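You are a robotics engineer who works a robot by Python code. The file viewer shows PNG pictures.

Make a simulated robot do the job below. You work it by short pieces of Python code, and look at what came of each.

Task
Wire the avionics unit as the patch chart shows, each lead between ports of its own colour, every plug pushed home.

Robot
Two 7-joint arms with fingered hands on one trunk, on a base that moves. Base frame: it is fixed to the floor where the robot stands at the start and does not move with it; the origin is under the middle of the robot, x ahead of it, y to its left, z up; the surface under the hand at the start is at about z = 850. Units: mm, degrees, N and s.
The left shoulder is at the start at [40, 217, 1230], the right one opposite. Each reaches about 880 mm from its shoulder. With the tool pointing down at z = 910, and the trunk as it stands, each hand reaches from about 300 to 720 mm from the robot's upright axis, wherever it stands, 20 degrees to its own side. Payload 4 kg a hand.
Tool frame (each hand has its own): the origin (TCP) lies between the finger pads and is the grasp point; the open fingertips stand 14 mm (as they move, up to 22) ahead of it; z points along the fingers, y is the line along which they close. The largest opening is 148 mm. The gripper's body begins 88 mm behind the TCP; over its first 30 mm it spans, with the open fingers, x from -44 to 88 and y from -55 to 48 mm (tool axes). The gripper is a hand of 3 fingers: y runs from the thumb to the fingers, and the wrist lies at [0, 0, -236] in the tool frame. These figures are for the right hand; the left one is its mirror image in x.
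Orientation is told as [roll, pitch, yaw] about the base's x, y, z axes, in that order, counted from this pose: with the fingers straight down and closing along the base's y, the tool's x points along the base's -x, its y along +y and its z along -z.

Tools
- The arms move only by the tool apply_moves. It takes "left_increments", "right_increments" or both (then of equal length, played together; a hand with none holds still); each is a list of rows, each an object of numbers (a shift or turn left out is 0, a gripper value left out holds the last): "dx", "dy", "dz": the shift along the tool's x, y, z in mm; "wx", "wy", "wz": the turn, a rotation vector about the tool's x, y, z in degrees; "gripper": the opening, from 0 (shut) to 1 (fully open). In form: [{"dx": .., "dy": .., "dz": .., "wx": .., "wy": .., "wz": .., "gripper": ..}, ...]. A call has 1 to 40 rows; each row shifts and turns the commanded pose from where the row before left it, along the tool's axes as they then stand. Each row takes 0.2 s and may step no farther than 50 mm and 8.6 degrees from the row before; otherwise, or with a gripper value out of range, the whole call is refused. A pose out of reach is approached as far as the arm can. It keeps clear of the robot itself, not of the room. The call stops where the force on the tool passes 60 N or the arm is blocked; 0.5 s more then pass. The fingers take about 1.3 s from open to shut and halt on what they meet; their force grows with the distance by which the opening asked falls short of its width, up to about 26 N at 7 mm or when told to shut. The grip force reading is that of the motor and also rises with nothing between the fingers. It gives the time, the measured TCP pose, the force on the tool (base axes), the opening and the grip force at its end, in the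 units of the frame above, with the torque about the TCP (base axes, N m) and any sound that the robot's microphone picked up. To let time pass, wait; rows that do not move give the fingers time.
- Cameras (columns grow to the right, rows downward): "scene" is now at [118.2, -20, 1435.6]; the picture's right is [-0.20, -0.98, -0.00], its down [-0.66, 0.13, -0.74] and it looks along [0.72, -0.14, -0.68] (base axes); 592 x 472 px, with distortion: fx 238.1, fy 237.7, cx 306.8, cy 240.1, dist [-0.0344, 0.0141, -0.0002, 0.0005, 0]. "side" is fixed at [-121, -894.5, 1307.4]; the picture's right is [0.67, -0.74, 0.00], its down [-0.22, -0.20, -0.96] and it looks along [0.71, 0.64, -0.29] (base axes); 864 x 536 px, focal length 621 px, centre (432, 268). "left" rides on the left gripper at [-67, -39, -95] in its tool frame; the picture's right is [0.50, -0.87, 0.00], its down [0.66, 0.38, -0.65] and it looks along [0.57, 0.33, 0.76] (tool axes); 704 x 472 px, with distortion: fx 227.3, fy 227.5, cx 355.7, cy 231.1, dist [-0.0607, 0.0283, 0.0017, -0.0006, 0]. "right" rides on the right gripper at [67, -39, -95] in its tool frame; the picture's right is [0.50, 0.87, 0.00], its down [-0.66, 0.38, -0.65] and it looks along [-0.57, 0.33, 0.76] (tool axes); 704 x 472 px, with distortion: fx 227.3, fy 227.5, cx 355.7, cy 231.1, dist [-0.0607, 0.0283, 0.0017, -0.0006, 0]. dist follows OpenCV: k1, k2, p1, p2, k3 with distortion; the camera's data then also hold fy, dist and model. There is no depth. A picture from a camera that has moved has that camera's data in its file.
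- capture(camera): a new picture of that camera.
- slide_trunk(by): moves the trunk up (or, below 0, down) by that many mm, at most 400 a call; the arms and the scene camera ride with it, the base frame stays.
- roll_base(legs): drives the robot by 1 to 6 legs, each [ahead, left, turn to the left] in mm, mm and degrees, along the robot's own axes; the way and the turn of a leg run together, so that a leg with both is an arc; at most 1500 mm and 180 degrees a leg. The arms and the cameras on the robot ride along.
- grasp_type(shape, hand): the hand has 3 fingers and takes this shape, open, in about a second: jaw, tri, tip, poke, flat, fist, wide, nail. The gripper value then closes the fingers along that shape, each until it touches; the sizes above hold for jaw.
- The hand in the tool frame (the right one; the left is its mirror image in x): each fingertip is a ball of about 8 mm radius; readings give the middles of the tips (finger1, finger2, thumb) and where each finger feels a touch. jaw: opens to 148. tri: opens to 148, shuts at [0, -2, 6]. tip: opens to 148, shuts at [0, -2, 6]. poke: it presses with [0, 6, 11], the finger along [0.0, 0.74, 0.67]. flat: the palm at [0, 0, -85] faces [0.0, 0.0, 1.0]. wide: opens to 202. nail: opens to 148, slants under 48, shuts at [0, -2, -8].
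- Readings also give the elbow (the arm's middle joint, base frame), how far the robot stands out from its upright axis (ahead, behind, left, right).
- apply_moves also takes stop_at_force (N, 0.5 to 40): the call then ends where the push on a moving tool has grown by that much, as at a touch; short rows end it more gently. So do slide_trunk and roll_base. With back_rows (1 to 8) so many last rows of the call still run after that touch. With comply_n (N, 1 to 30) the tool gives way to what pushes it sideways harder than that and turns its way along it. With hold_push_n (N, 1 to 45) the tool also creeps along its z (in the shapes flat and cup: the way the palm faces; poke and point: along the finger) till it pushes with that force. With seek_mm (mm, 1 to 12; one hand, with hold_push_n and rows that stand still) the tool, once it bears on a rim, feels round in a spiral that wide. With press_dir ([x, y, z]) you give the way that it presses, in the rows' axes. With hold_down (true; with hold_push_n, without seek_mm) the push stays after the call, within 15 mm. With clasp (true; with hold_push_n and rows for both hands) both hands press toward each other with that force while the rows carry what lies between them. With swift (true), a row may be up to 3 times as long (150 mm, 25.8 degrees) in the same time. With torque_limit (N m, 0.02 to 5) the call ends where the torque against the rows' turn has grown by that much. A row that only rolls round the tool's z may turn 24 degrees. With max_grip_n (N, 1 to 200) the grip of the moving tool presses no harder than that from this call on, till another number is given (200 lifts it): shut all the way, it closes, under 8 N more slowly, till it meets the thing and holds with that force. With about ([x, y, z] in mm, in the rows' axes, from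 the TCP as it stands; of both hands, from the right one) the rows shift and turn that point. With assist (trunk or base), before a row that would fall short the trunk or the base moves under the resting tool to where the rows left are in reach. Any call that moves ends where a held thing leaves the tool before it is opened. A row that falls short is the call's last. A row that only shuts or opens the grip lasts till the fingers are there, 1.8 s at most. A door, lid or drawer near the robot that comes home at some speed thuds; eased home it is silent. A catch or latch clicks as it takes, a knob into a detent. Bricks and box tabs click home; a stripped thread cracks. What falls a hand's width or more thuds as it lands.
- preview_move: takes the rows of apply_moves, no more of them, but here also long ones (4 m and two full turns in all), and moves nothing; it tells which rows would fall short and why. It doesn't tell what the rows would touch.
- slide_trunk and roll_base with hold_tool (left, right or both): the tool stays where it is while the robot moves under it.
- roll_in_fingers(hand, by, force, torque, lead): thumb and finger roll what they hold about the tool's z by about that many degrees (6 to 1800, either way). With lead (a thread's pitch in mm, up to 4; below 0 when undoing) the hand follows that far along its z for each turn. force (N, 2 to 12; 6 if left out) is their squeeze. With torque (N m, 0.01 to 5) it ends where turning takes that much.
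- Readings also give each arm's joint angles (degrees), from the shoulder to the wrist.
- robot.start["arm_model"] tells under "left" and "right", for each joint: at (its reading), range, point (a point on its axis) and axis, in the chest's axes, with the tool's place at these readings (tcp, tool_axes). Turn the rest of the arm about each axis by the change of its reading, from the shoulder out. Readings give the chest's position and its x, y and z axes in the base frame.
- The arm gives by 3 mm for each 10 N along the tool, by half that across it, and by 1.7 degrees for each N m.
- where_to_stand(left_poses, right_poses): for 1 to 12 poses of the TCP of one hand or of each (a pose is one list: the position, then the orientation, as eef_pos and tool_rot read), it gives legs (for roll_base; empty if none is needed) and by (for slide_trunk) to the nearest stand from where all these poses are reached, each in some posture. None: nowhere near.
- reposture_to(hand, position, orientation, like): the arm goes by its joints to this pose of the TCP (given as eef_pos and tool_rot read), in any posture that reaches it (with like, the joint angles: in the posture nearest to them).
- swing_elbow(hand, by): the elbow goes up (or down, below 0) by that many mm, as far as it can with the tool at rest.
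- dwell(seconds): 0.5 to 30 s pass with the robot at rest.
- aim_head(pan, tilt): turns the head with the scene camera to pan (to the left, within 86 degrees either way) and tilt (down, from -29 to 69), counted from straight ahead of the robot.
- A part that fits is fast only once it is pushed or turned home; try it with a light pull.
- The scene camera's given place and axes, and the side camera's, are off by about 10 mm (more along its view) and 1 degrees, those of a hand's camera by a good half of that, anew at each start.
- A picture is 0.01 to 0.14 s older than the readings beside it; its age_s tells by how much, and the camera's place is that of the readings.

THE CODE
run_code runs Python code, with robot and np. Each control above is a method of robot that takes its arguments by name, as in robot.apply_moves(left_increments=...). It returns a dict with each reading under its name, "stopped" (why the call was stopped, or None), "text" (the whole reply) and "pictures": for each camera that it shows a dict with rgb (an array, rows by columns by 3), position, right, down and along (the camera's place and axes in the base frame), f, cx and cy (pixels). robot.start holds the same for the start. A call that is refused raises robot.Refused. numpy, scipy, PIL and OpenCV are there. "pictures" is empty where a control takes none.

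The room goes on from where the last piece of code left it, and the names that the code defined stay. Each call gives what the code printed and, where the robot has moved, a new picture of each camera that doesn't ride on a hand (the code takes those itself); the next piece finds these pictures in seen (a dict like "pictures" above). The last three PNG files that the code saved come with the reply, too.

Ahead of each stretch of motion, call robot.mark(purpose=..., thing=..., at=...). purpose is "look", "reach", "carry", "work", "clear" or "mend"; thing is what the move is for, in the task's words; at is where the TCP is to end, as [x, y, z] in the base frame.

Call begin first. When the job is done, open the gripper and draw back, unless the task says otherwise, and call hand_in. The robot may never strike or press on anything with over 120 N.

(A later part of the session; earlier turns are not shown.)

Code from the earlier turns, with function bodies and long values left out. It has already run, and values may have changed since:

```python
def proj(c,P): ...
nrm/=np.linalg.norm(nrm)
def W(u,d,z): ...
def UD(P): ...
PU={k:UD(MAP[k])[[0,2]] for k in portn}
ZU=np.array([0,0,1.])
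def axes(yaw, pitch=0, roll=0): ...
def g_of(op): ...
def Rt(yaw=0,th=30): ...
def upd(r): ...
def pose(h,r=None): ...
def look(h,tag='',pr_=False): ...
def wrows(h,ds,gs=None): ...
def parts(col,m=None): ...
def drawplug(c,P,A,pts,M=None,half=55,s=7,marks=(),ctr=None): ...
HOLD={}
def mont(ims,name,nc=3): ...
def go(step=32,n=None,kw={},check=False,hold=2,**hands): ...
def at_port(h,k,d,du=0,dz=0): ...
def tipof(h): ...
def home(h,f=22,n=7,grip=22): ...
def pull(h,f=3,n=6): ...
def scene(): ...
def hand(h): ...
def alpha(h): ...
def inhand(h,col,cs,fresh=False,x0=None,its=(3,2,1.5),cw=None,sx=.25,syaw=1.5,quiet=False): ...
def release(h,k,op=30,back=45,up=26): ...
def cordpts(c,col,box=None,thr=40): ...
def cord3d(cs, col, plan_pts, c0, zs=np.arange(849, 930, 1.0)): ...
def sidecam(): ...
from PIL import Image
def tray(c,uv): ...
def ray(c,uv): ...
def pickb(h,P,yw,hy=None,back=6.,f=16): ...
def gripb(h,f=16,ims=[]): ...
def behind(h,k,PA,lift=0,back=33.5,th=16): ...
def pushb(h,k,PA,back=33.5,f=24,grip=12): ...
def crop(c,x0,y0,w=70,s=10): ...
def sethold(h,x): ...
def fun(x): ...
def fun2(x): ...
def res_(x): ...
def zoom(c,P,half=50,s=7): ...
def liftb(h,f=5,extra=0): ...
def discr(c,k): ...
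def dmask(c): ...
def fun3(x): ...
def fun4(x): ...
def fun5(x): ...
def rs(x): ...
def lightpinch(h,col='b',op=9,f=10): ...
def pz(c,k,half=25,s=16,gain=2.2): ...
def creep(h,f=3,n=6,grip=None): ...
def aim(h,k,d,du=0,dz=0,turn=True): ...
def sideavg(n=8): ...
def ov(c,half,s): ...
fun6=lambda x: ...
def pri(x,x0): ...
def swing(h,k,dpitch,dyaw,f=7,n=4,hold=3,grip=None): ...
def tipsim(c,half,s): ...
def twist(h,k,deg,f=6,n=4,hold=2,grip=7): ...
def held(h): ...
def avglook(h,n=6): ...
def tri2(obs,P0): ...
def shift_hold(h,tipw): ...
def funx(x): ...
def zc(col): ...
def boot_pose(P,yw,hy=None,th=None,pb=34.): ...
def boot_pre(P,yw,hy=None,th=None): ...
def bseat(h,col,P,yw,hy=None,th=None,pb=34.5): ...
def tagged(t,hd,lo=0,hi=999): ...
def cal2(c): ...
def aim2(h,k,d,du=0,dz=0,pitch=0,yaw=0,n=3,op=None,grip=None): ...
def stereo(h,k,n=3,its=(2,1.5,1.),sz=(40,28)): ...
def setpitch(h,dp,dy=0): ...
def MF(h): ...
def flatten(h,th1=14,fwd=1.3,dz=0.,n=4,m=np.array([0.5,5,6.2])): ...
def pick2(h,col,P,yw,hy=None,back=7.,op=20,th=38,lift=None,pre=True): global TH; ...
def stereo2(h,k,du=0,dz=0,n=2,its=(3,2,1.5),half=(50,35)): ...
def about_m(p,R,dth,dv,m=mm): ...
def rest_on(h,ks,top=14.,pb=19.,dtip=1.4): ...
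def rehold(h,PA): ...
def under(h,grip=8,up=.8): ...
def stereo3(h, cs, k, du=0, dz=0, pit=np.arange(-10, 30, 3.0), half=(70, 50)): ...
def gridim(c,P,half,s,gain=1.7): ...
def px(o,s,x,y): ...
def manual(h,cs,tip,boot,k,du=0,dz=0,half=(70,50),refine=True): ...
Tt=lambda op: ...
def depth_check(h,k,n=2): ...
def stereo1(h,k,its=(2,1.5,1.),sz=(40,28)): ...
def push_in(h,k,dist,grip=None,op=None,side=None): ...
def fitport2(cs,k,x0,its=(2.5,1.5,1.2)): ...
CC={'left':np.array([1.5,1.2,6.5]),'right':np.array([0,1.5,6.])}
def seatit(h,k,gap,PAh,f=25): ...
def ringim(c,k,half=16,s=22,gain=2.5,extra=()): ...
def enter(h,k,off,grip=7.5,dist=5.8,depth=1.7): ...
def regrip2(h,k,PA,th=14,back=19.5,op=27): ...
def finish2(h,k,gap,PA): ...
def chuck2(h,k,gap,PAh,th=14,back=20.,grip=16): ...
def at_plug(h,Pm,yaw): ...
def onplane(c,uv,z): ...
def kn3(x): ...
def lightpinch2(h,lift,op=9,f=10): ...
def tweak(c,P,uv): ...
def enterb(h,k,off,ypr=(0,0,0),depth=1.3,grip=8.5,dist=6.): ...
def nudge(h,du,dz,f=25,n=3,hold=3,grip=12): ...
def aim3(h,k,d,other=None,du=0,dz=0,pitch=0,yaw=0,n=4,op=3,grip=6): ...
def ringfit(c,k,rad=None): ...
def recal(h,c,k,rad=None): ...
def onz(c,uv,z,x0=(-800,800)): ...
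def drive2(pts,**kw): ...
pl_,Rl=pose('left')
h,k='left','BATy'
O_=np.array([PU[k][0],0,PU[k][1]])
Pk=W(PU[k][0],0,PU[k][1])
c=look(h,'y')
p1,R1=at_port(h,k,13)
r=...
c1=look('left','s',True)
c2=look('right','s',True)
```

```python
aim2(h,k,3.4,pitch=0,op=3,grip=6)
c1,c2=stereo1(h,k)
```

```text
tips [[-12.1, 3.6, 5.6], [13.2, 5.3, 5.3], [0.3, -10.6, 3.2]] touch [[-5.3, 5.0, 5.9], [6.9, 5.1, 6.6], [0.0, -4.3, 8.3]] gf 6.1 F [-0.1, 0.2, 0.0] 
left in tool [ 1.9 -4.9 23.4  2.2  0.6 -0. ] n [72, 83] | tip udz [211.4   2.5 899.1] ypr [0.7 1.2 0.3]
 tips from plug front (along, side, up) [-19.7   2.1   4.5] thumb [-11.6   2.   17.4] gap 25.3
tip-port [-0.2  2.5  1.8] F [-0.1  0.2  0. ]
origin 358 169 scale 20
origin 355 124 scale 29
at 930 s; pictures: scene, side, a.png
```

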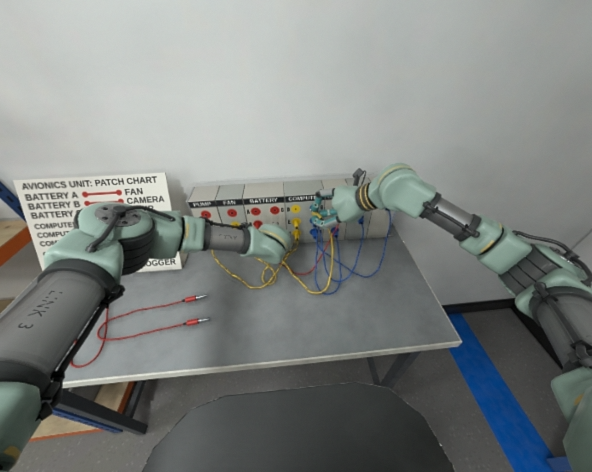

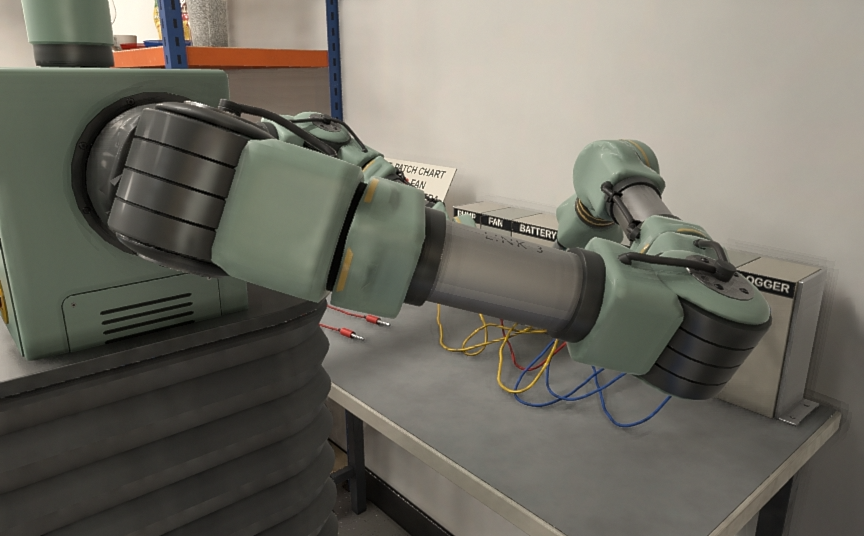

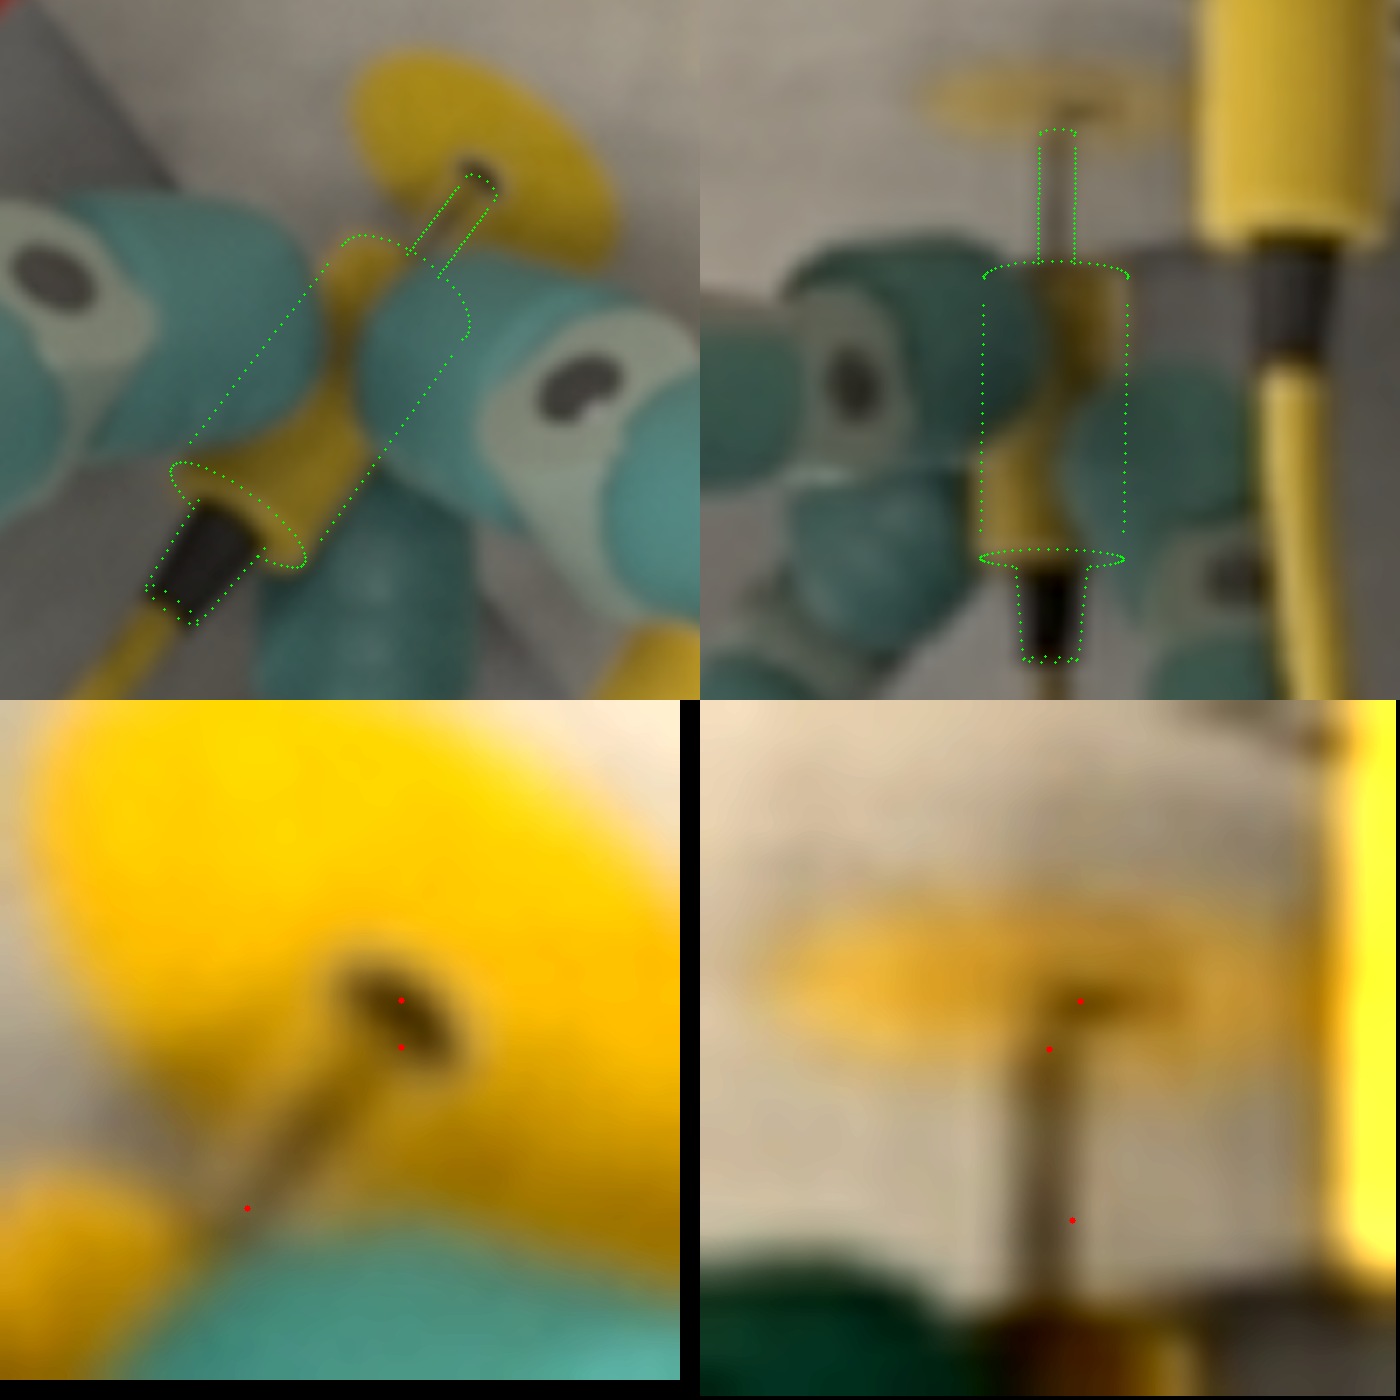

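```python
qh,e=tri2([(c1,px((358,169),20,396,316)),(c2,px((355,124),29,386,305))],Pk); print(UD(qh)-O_,e, UD(tipof(h))-UD(qh))
print(ringfit(c1,k,14.8))
c1t=tweak(c1,Pk,px((358,169),20,396,316)); c2t=tweak(c2,Pk,px((355,124),29,386,305))
inhand(h,'y',[c1t,c2t],x0=HOLD[h]['x'],its=(1.5,1.),sx=3,syaw=4); print(UD(tipof(h))-O_)
```

```text
[ 0.4  0.3 -0.2] [ 0.  -0.   0.1  0.1] [-0.5  2.2  2. ]
ring BATy [ 0.3 -0.2 14.5] 63 0.1
[ 0.3 -0.2 14.5]
left in tool [ 1.6 -5.3 23.6  2.3  0.7 -0. ] n [74, 84] | tip udz [211.    2.2 899.3] ypr [0.8 1.2 0.3]
[-0.5  2.2  2. ]
at 930 s; pictures: none, as the robot has not moved
```

```python
ok=enter(h,k,[-0.6,2.2,1.75]); print(ok)
c1=look(h,'e'); c2=look('right','e')
x,PA,ims=fitport2([c1,c2],k,[8 if ok else 13,0,1]); mont(ims,'a.png',2)
```

```text
mouth F [0.1 0.9 0.4]
 tips [[-12.1, 3.6, 5.6], [13.2, 5.3, 5.3], [0.0, -8.3, 2.5]] touch [[-6.0, 5.1, 6.4], [7.3, 6.4, 5.9], [-0.1, -4.0, 7.6]] gf 5.7 F [-0.9, 0.7, -0.1] 
pushed F [0.2 4.7 0.7]
 tips [[-10.8, 4.2, 4.5], [13.2, 5.3, 5.3], [-0.1, -7.4, 3.2]] touch [[-6.1, 4.8, 5.9], [7.1, 6.4, 6.1], [0.7, -3.4, 7.1]] gf 7.0 F [-5.1, 0.2, 1.8] 
True
in port BATy gap,yaw,pitch,du,dz [9.6 0.3 2.7 0.3 0. ] n [73, 66] 14.3
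at 932 s; pictures: scene, side, a.png
```

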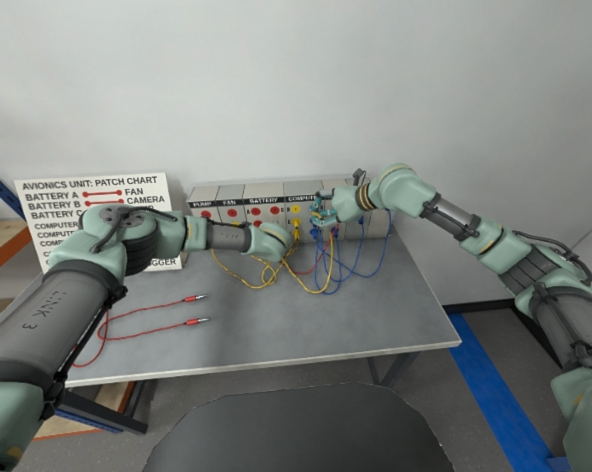

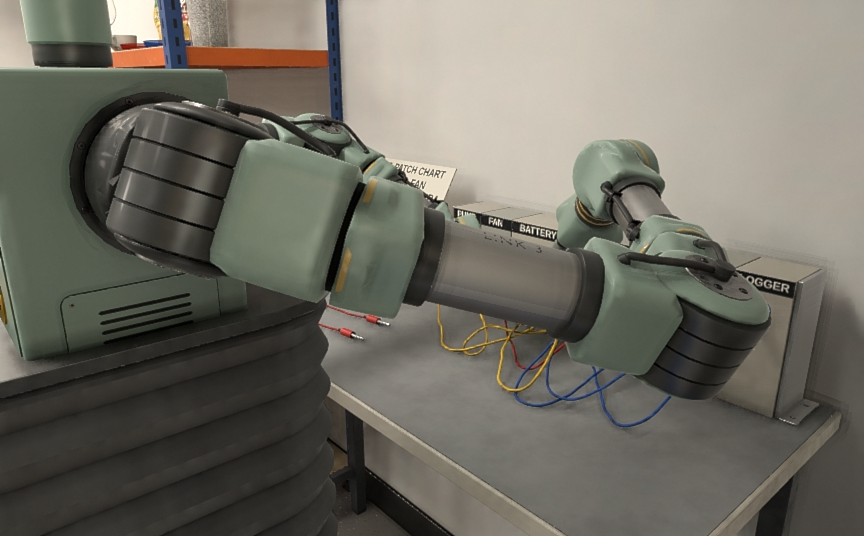

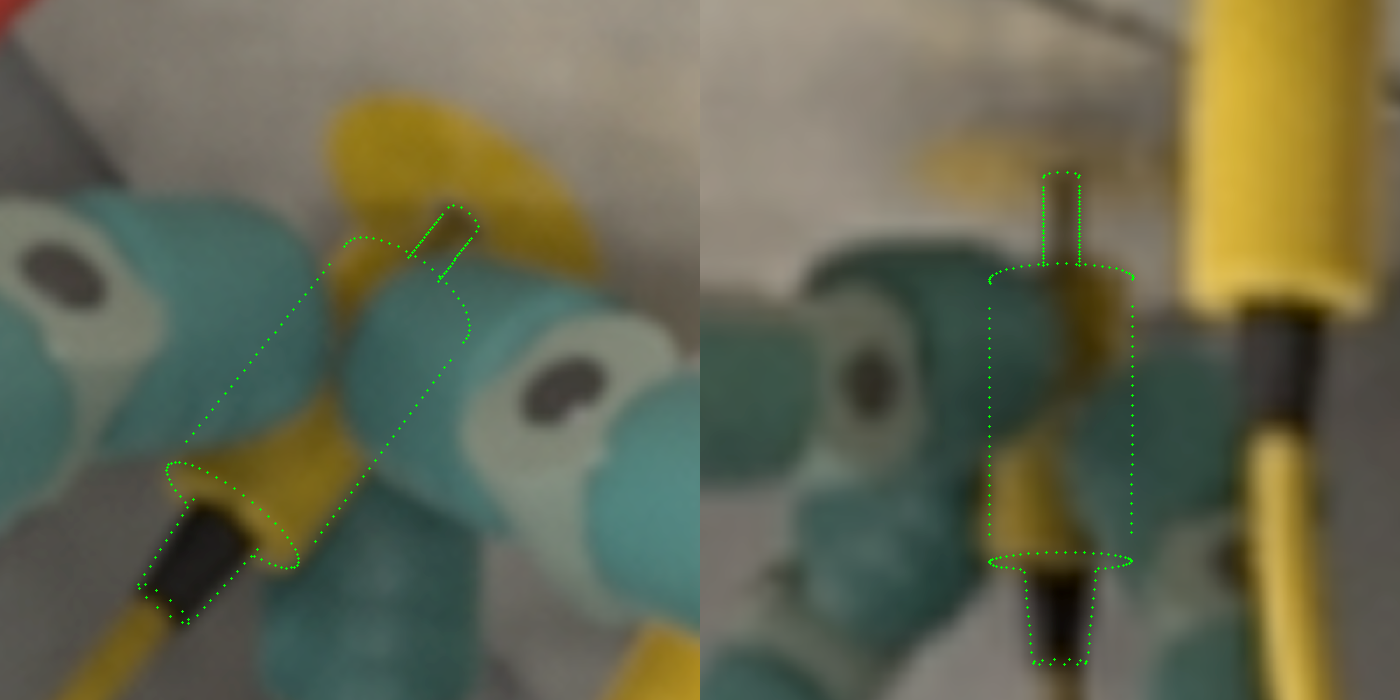

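```python
r=upd(robot.apply_moves(left_increments=wrows(h,[nrm*1.3+ZU*.2,nrm*1.2+ZU*.2,0*ZU,0*ZU,0*ZU]))); print(MF(h)); hand(h)
c1=look(h,'e'); c2=look('right','e')
x,PA,ims=fitport2([c1,c2],k,[8,0,2]); mont(ims,'a.png',2)
```

```text
[0.2 3.8 0.5]
 tips [[-10.8, 4.2, 4.5], [13.2, 5.3, 5.3], [-0.1, -7.4, 3.2]] touch [[-5.8, 4.9, 5.6], [8.0, 5.4, 6.7], [1.0, -3.1, 7.2]] gf 7.0 F [-3.4, 1.2, 0.5] 
in port BATy gap,yaw,pitch,du,dz [ 8.5  1.7  1.  -0.  -0. ] n [51, 57] 15.0
at 934 s; pictures: scene, side, a.png
```

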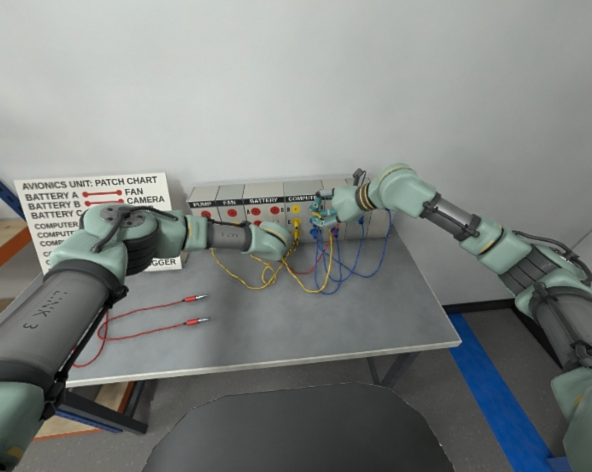

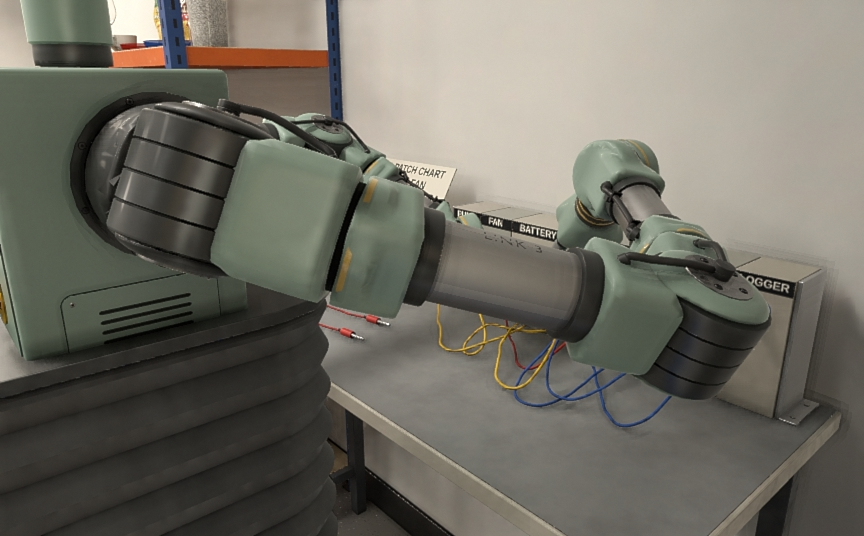

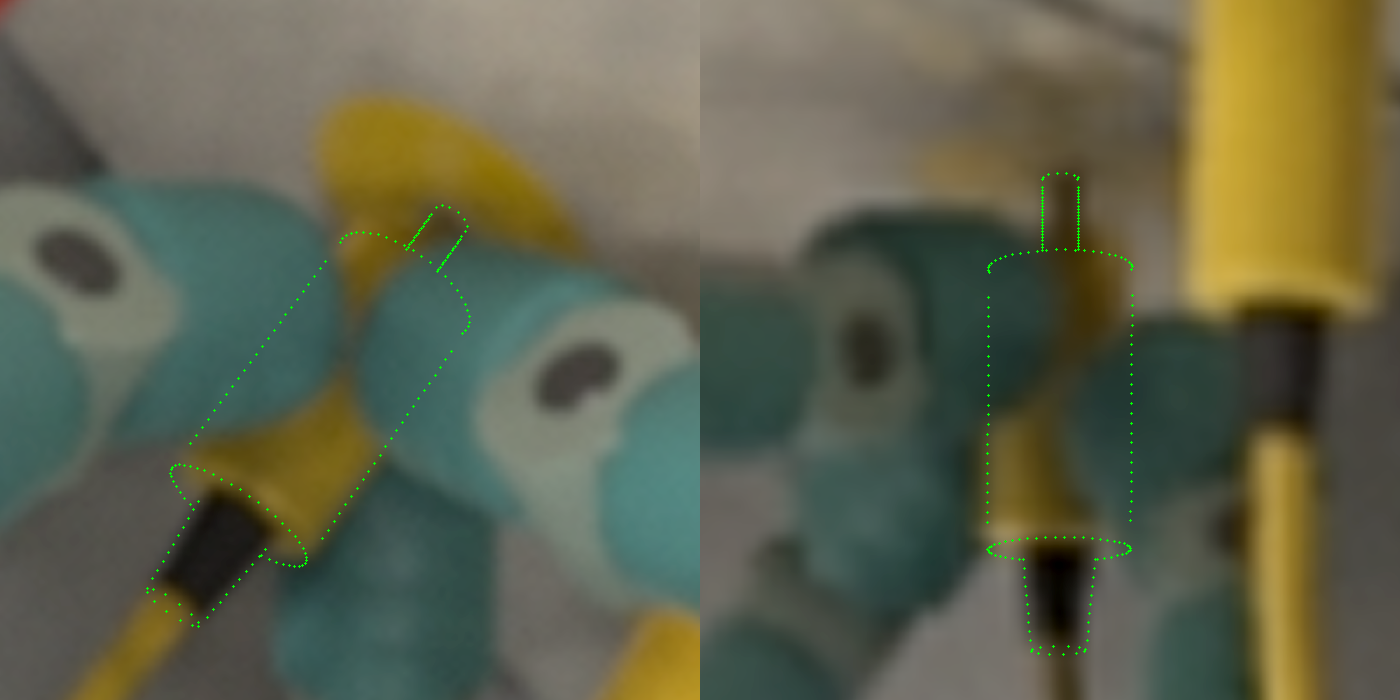

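```python
gap=7.3
x,PA2,im=regrip2(h,k,(Pk-nrm*gap-ZU*1.,axes(0,4))); hand(h); hand('right')
c1=look(h,'e'); c2=look('right','e')
x,PA2,ims=fitport2([c1,c2],k,[gap,0,3]); mont(ims,'a.png',2); p,R=pose(h); print(PA2[1].T@(p+R@CC[h]-PA2[0]))
```

```text
regrip [] [0.2 0.8 0.9] None
in port BATy gap,yaw,pitch,du,dz [ 7.  -0.8  0.3  0.4  0. ] n 101
 chuck centre from plug front [-18.   -0.5  -2.2]
 tips [[-19.9, 11.2, 5.4], [19.1, 11.7, 5.5], [-0.4, -22.3, 5.6]] touch None gf 0.0 F [-0.8, -0.1, 0.9] 
 tips [[12.5, 7.0, 6.5], [-12.0, 5.6, 5.1], [-0.3, -15.2, 3.9]] touch [[7.3, 6.4, 6.6], [-7.6, 7.4, 5.9], None] gf 2.8 F [-0.2, -0.3, -0.3] 
in port BATy gap,yaw,pitch,du,dz [6.3 0.2 1.3 0.5 0. ] n [102, 68] 18.8
[-18.7  -0.   -1.7]
at 936 s; pictures: scene, side, a.png
```

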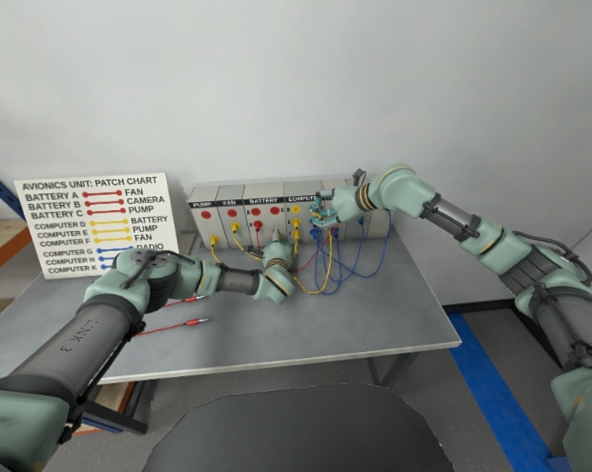

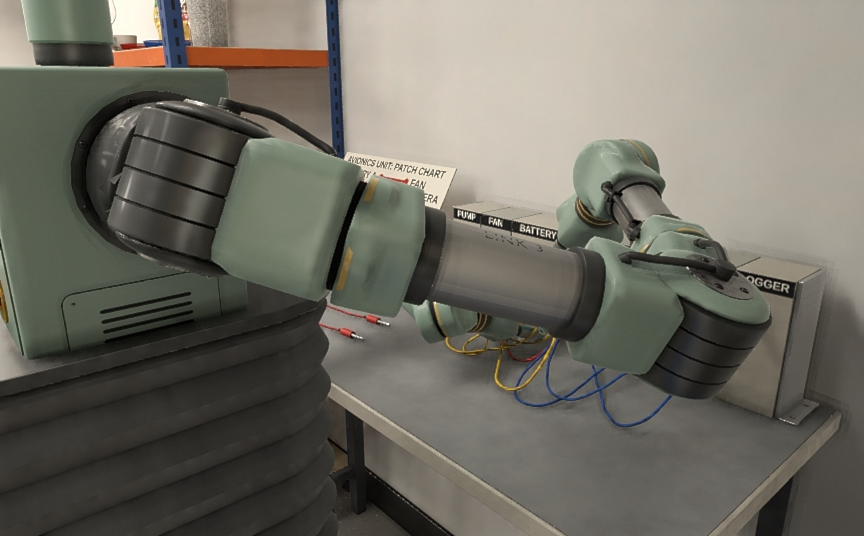

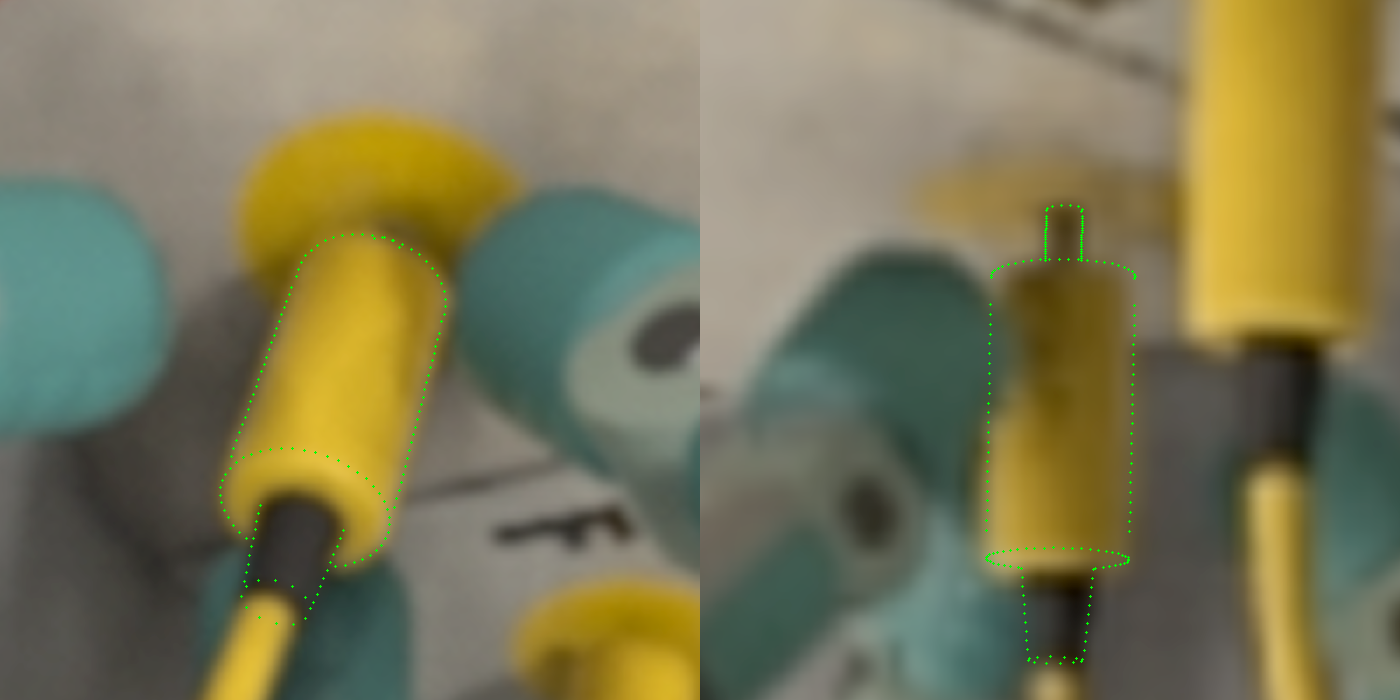

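```python
ok=chuck2(h,k,7.0,PA2); print(ok)
if ok:
    sn=home(h,25,n=8,grip=26)
    if not sn: sn=home(h,30,n=6,grip=26)
    ca=look('right','e')
    if sn and pull(h,3,7):
        ims=release(h,k); cb=look('right','e')
        mont([drawplug(c_,Pk-nrm*1.5,axes(0),[parts('y')[0],parts('y')[2]],None,half=25,s=14,ctr=proj(c_,Pk-nrm*18)[0]) for c_ in (ca,cb)],'a.png',2)
hand('right')
```

```text
tips [[-11.8, 6.0, 5.8], [10.3, 6.6, 6.2], [-0.5, -12.1, 6.2]] touch [[-6.1, 4.6, 5.4], [6.3, 4.4, 5.9], [-0.3, -8.2, 6.7]] gf 15.6 F [1.9, -1.3, 2.6] 
F [ 0.9 -1.3  1.9]
True
home t 939.5 F [-1.7 25.   6.3] tip d -9.9 [] gf 25.9
home t 940.9 F [-2.5 29.9  8.6] tip d -11.4 [] gf 25.8
 tips [[12.5, 7.0, 6.5], [-12.0, 5.6, 5.1], [-0.3, -15.2, 3.9]] touch [[7.5, 6.4, 6.8], [-6.6, 7.5, 5.1], None] gf 2.2 F [-0.9, 0.2, 1.4]
at 941 s; pictures: scene, side
```

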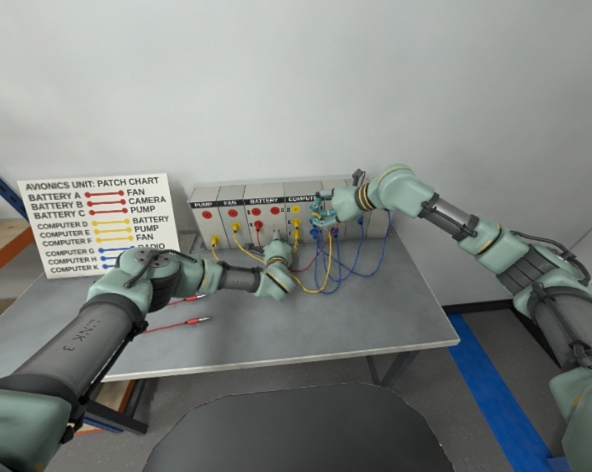

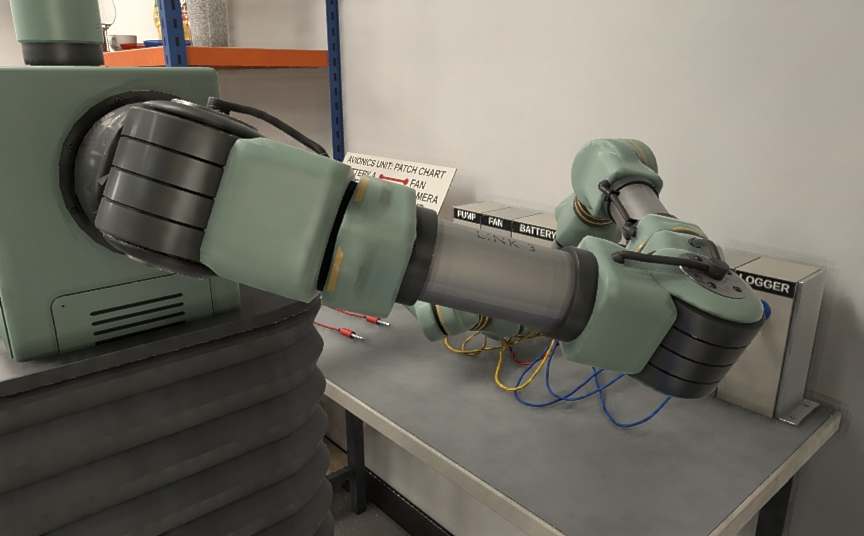

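```python
hand(h)
sn=nudge(h,-1.,3.2,f=28,n=3,hold=3,grip=26); print(sn)
ca=look('right','e'); c1=look(h,'e')
x,PA2,ims=fitport2([c1,ca],k,[2 if sn else 4.5,0,1]); mont(ims,'a.png',2)
```

```text
tips [[-9.3, 5.8, 5.7], [9.2, 8.1, 5.3], [-0.1, -9.6, 3.8]] touch [[-5.6, 4.8, 3.1], [5.3, 5.5, 5.5], [0.0, -5.9, 4.8]] gf 25.8 F [-29.4, 6.1, 8.6] 
nudge F [-1.9 24.3  4.5] tip d -15.3 ['heard: snap']
 tips [[-10.2, 6.0, 5.0], [8.5, 9.5, 5.7], [-0.1, -9.6, 3.8]] touch [[-5.8, 4.3, 4.2], [4.4, 5.6, 5.4], [0.5, -5.5, 5.4]] gf 26.5 F [-23.9, 4.8, 4.5] snap
True
in port BATy gap,yaw,pitch,du,dz [ 2.2 -1.2 -0.1 -0.1 -0. ] n [39, 37] 10.5
at 942 s; pictures: scene, side, a.png
```

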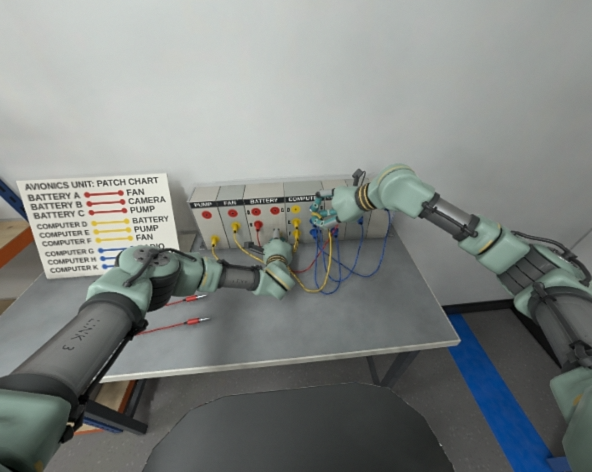

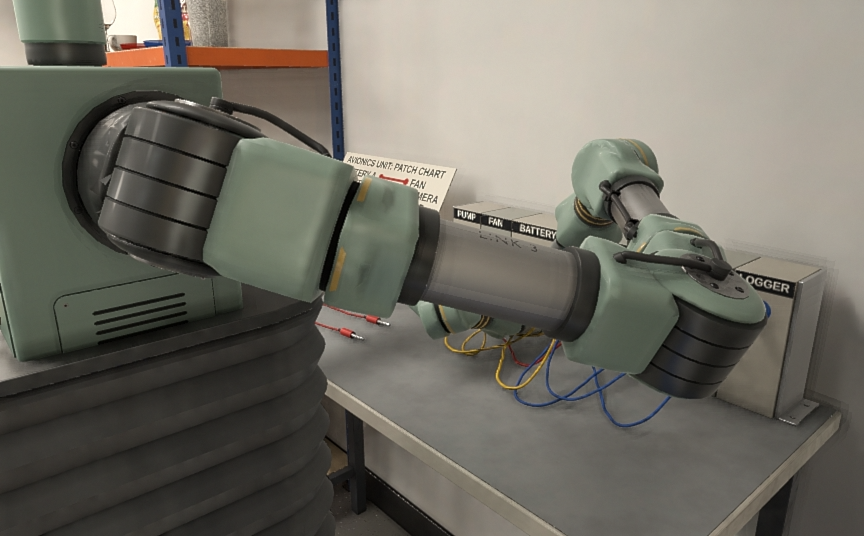

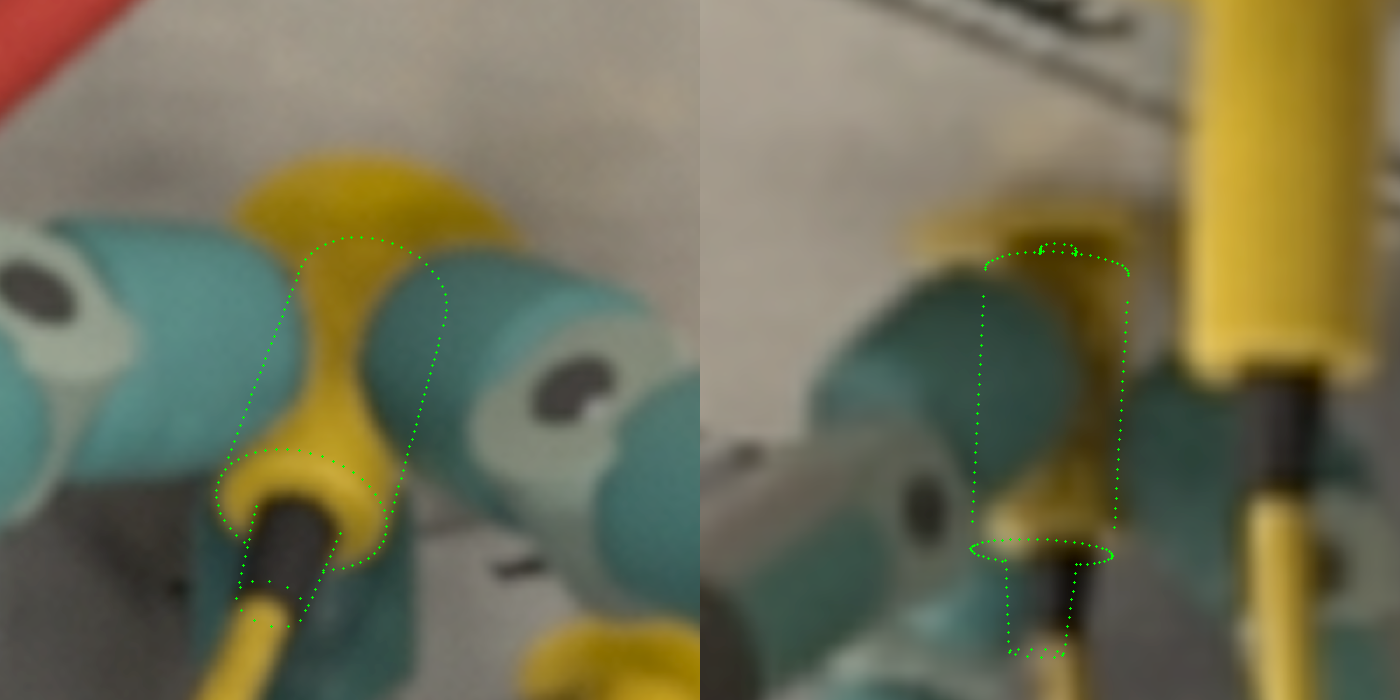

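```python
if pull(h,3,7):
    ims=release(h,k); cb=look('right','e')
    mont([drawplug(c_,Pk-nrm*1.5,axes(0),[parts('y')[0],parts('y')[2]],None,half=25,s=14,ctr=proj(c_,Pk-nrm*18)[0]) for c_ in (ca,cb)],'a.png',2)
hand('right')
```

```text
pull F [ 3.3 -4.9  0.8] went back 2.6 []
in port BATy gap,yaw,pitch,du,dz [ 2.7 -1.  -2.1 -0.2 -0.3] n 69
 tips [[12.5, 7.0, 6.5], [-12.0, 5.6, 5.1], [-0.3, -15.2, 3.9]] touch [[7.3, 7.0, 6.5], [-7.2, 6.6, 5.4], None] gf 2.2 F [-0.3, -0.2, 0.6]
at 946 s; pictures: scene, side, a.png
```

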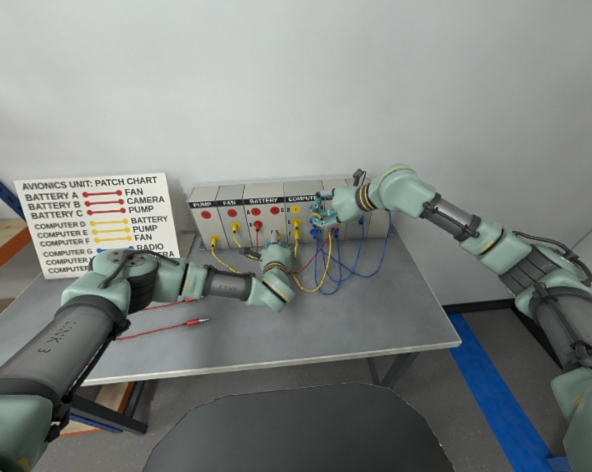

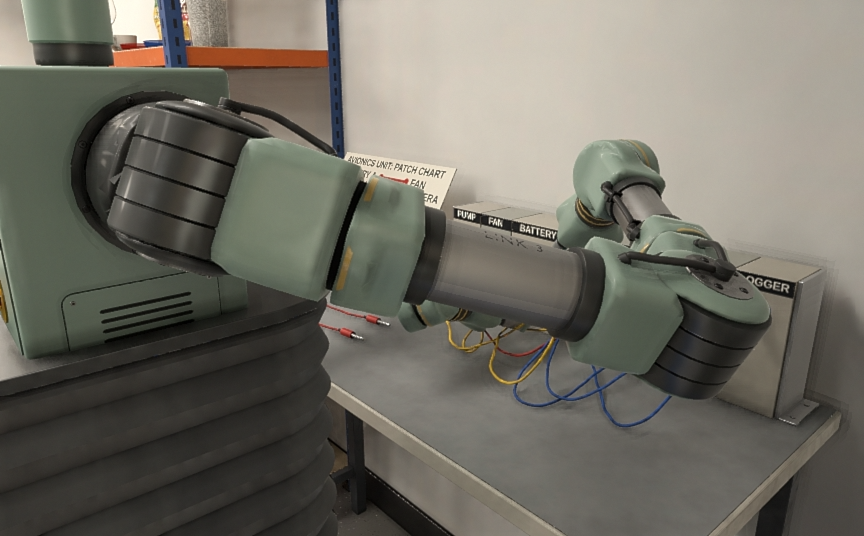

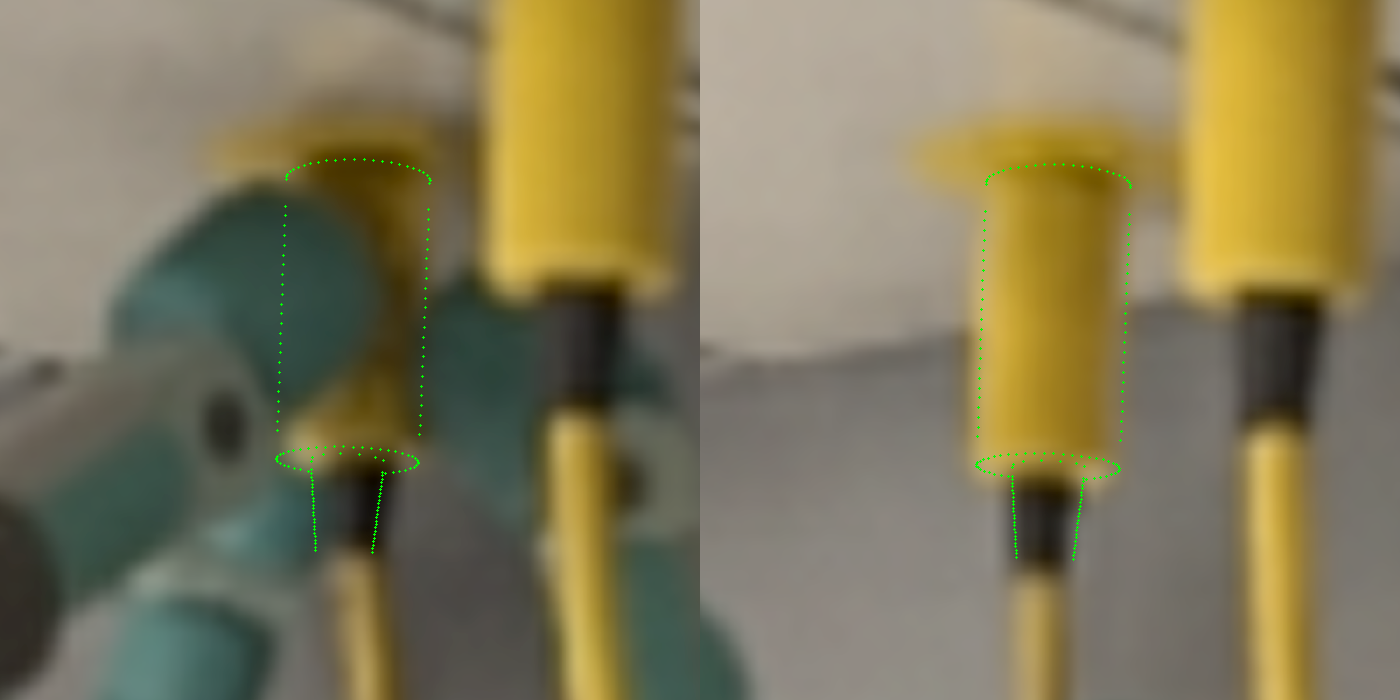

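```python
c1=look('left','e'); Image.fromarray(c1['rgb']).resize((1408,944),Image.BICUBIC).save('a.png'); Image.fromarray(cb['rgb']).resize((1408,944),Image.BICUBIC).save('b.png'); hand('left')
ims=inhand('right','y',[cb]); alpha('right')
```

```text
tips [[-18.9, 11.1, 5.1], [20.0, 11.6, 5.7], [0.4, -23.5, 6.2]] touch None gf 0.0 F [0.8, -0.5, 0.4] 
right in tool [-0.1 -6.7 17.3 -1.9 18.7 -0. ] n [60] | tip udz [ 313.9   78.1 1047.7] ypr [45.8 19.  -0.1]
 tips from plug front (along, side, up) [-17.1  -0.9   2.5] thumb [-0.2  0.  15.9] gap 24.5
at 946 s; pictures: a.png, b.png
```

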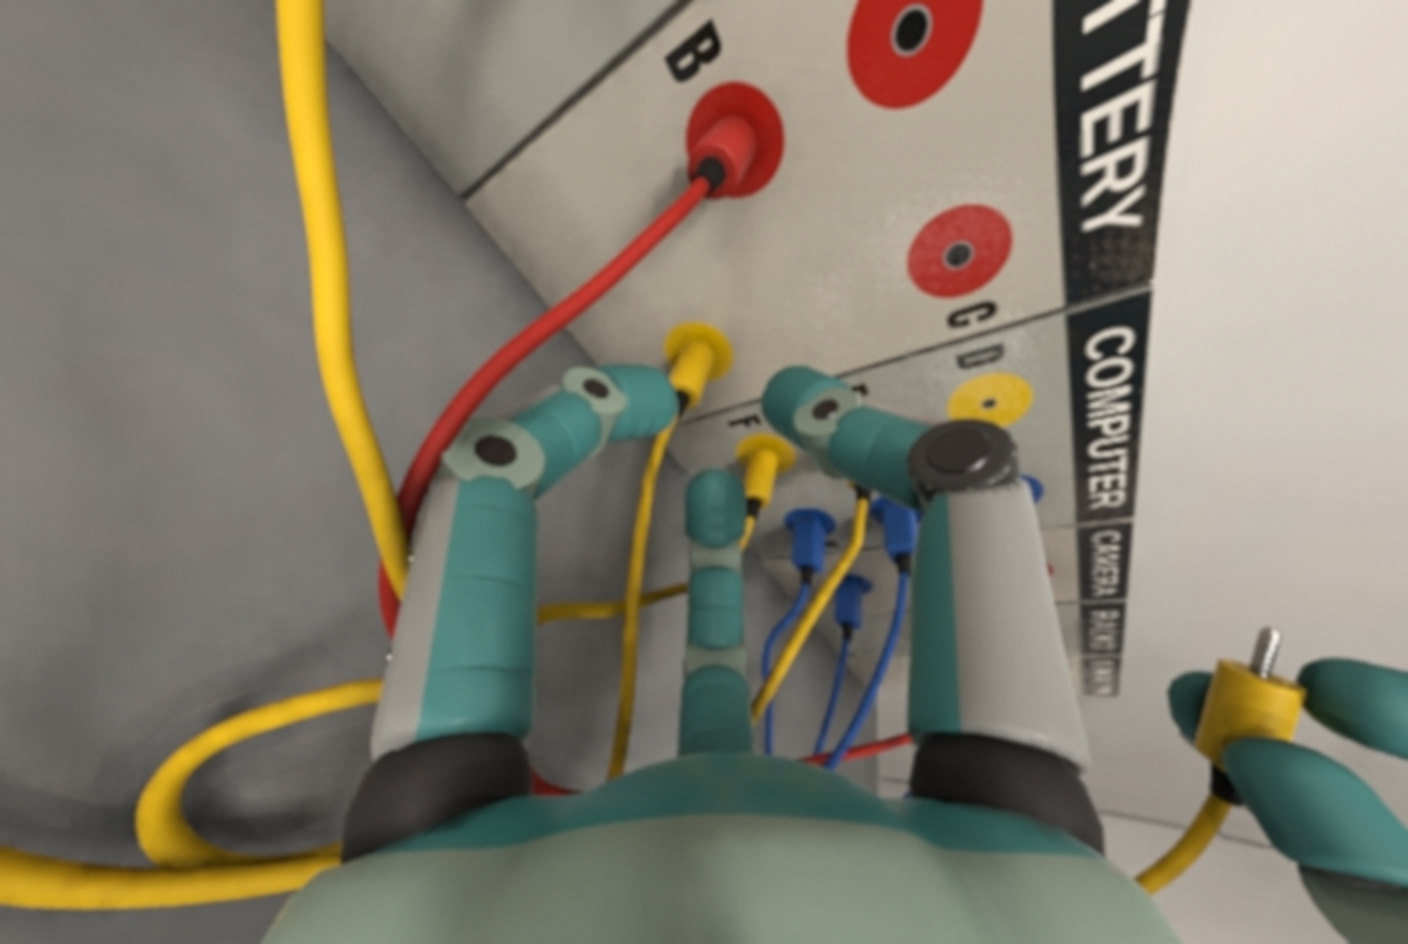

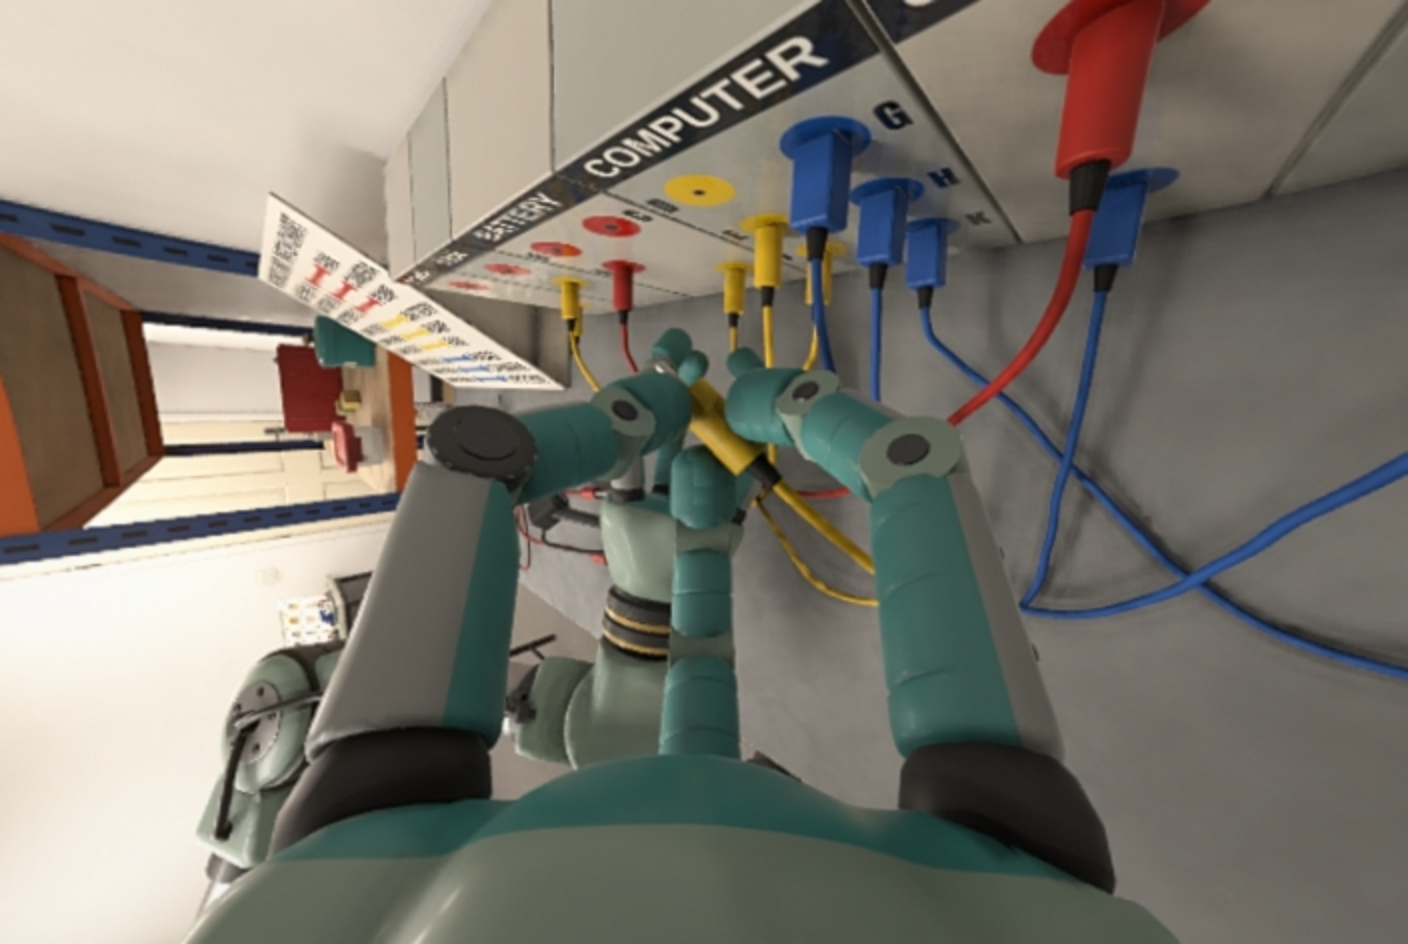

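```python
h,k='right','D'; O_=np.array([PU[k][0],0,PU[k][1]]); Pk=W(PU[k][0],0,PU[k][1])
sethold(h,[-0.4,-4.3,20.3,-0.7,3,0])
p1,R1=at_port(h,k,13); print(UD(p1))
robot.mark(purpose='carry',thing='yellow plug to port D',at=list(p1))
r=go(step=24,check=True,hold=0,right=dict(wp=[(W(315,92,1045),Rt(35,39)),(W(285,70,1022),Rt(8,41)),(p1,R1)]),left=dict(wp=[(W(195,90,975),Rt(-5,20)),(W(150,100,1030),Rt(-35,26)),(W(138,98,1048),Rt(-50,28))],op=20))
hand(h)
r=upd(robot.apply_moves(right_increments=[dict(gripper=g_of(3)),dict(dx=0.),dict(dx=0.)],max_grip_n=5)); hand(h)
c1=look(h,'s',True); c2=look('left','s',True)
mont([c1['rgb'],c2['rgb']],'b.png',2)
mont([gridim(c1,tipof(h)-nrm*20,70,5),gridim(c2,tipof(h)-nrm*20,35,10)],'a.png',2); print([proj(c_,Pk) for c_ in (c1,c2)])
```

```text
[ 277.5   44.6 1007. ]
 tips [[12.5, 7.0, 6.5], [-12.0, 5.6, 5.1], [-0.3, -15.2, 3.9]] touch [[7.4, 6.7, 6.9], [-6.7, 7.3, 6.8], None] gf 2.5 F [-0.3, 0.3, 0.3] 
 tips [[13.6, 6.2, 5.3], [-13.3, 4.9, 5.4], [-0.1, -11.8, 3.6]] touch [[7.3, 7.4, 6.4], [-6.5, 6.2, 6.4], [0.3, -8.7, 9.5]] gf 4.7 F [-0.5, 0.1, 0.1] 
right ports ['A', 'D'] vis-read [ 1.9 -0.7 -1.1] maxres 0.15448163590926356
left ports ['FANr', 'A', 'C', 'D'] vis-read [-3.  -1.2 -0.4] maxres 0.2153348426936077
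origin 283 135 scale 5
origin 357 121 scale 10
[array([[325.5, 169.6]]), array([[389.7, 126.5]])]
at 952 s; pictures: scene, side, b.png, a.png
```

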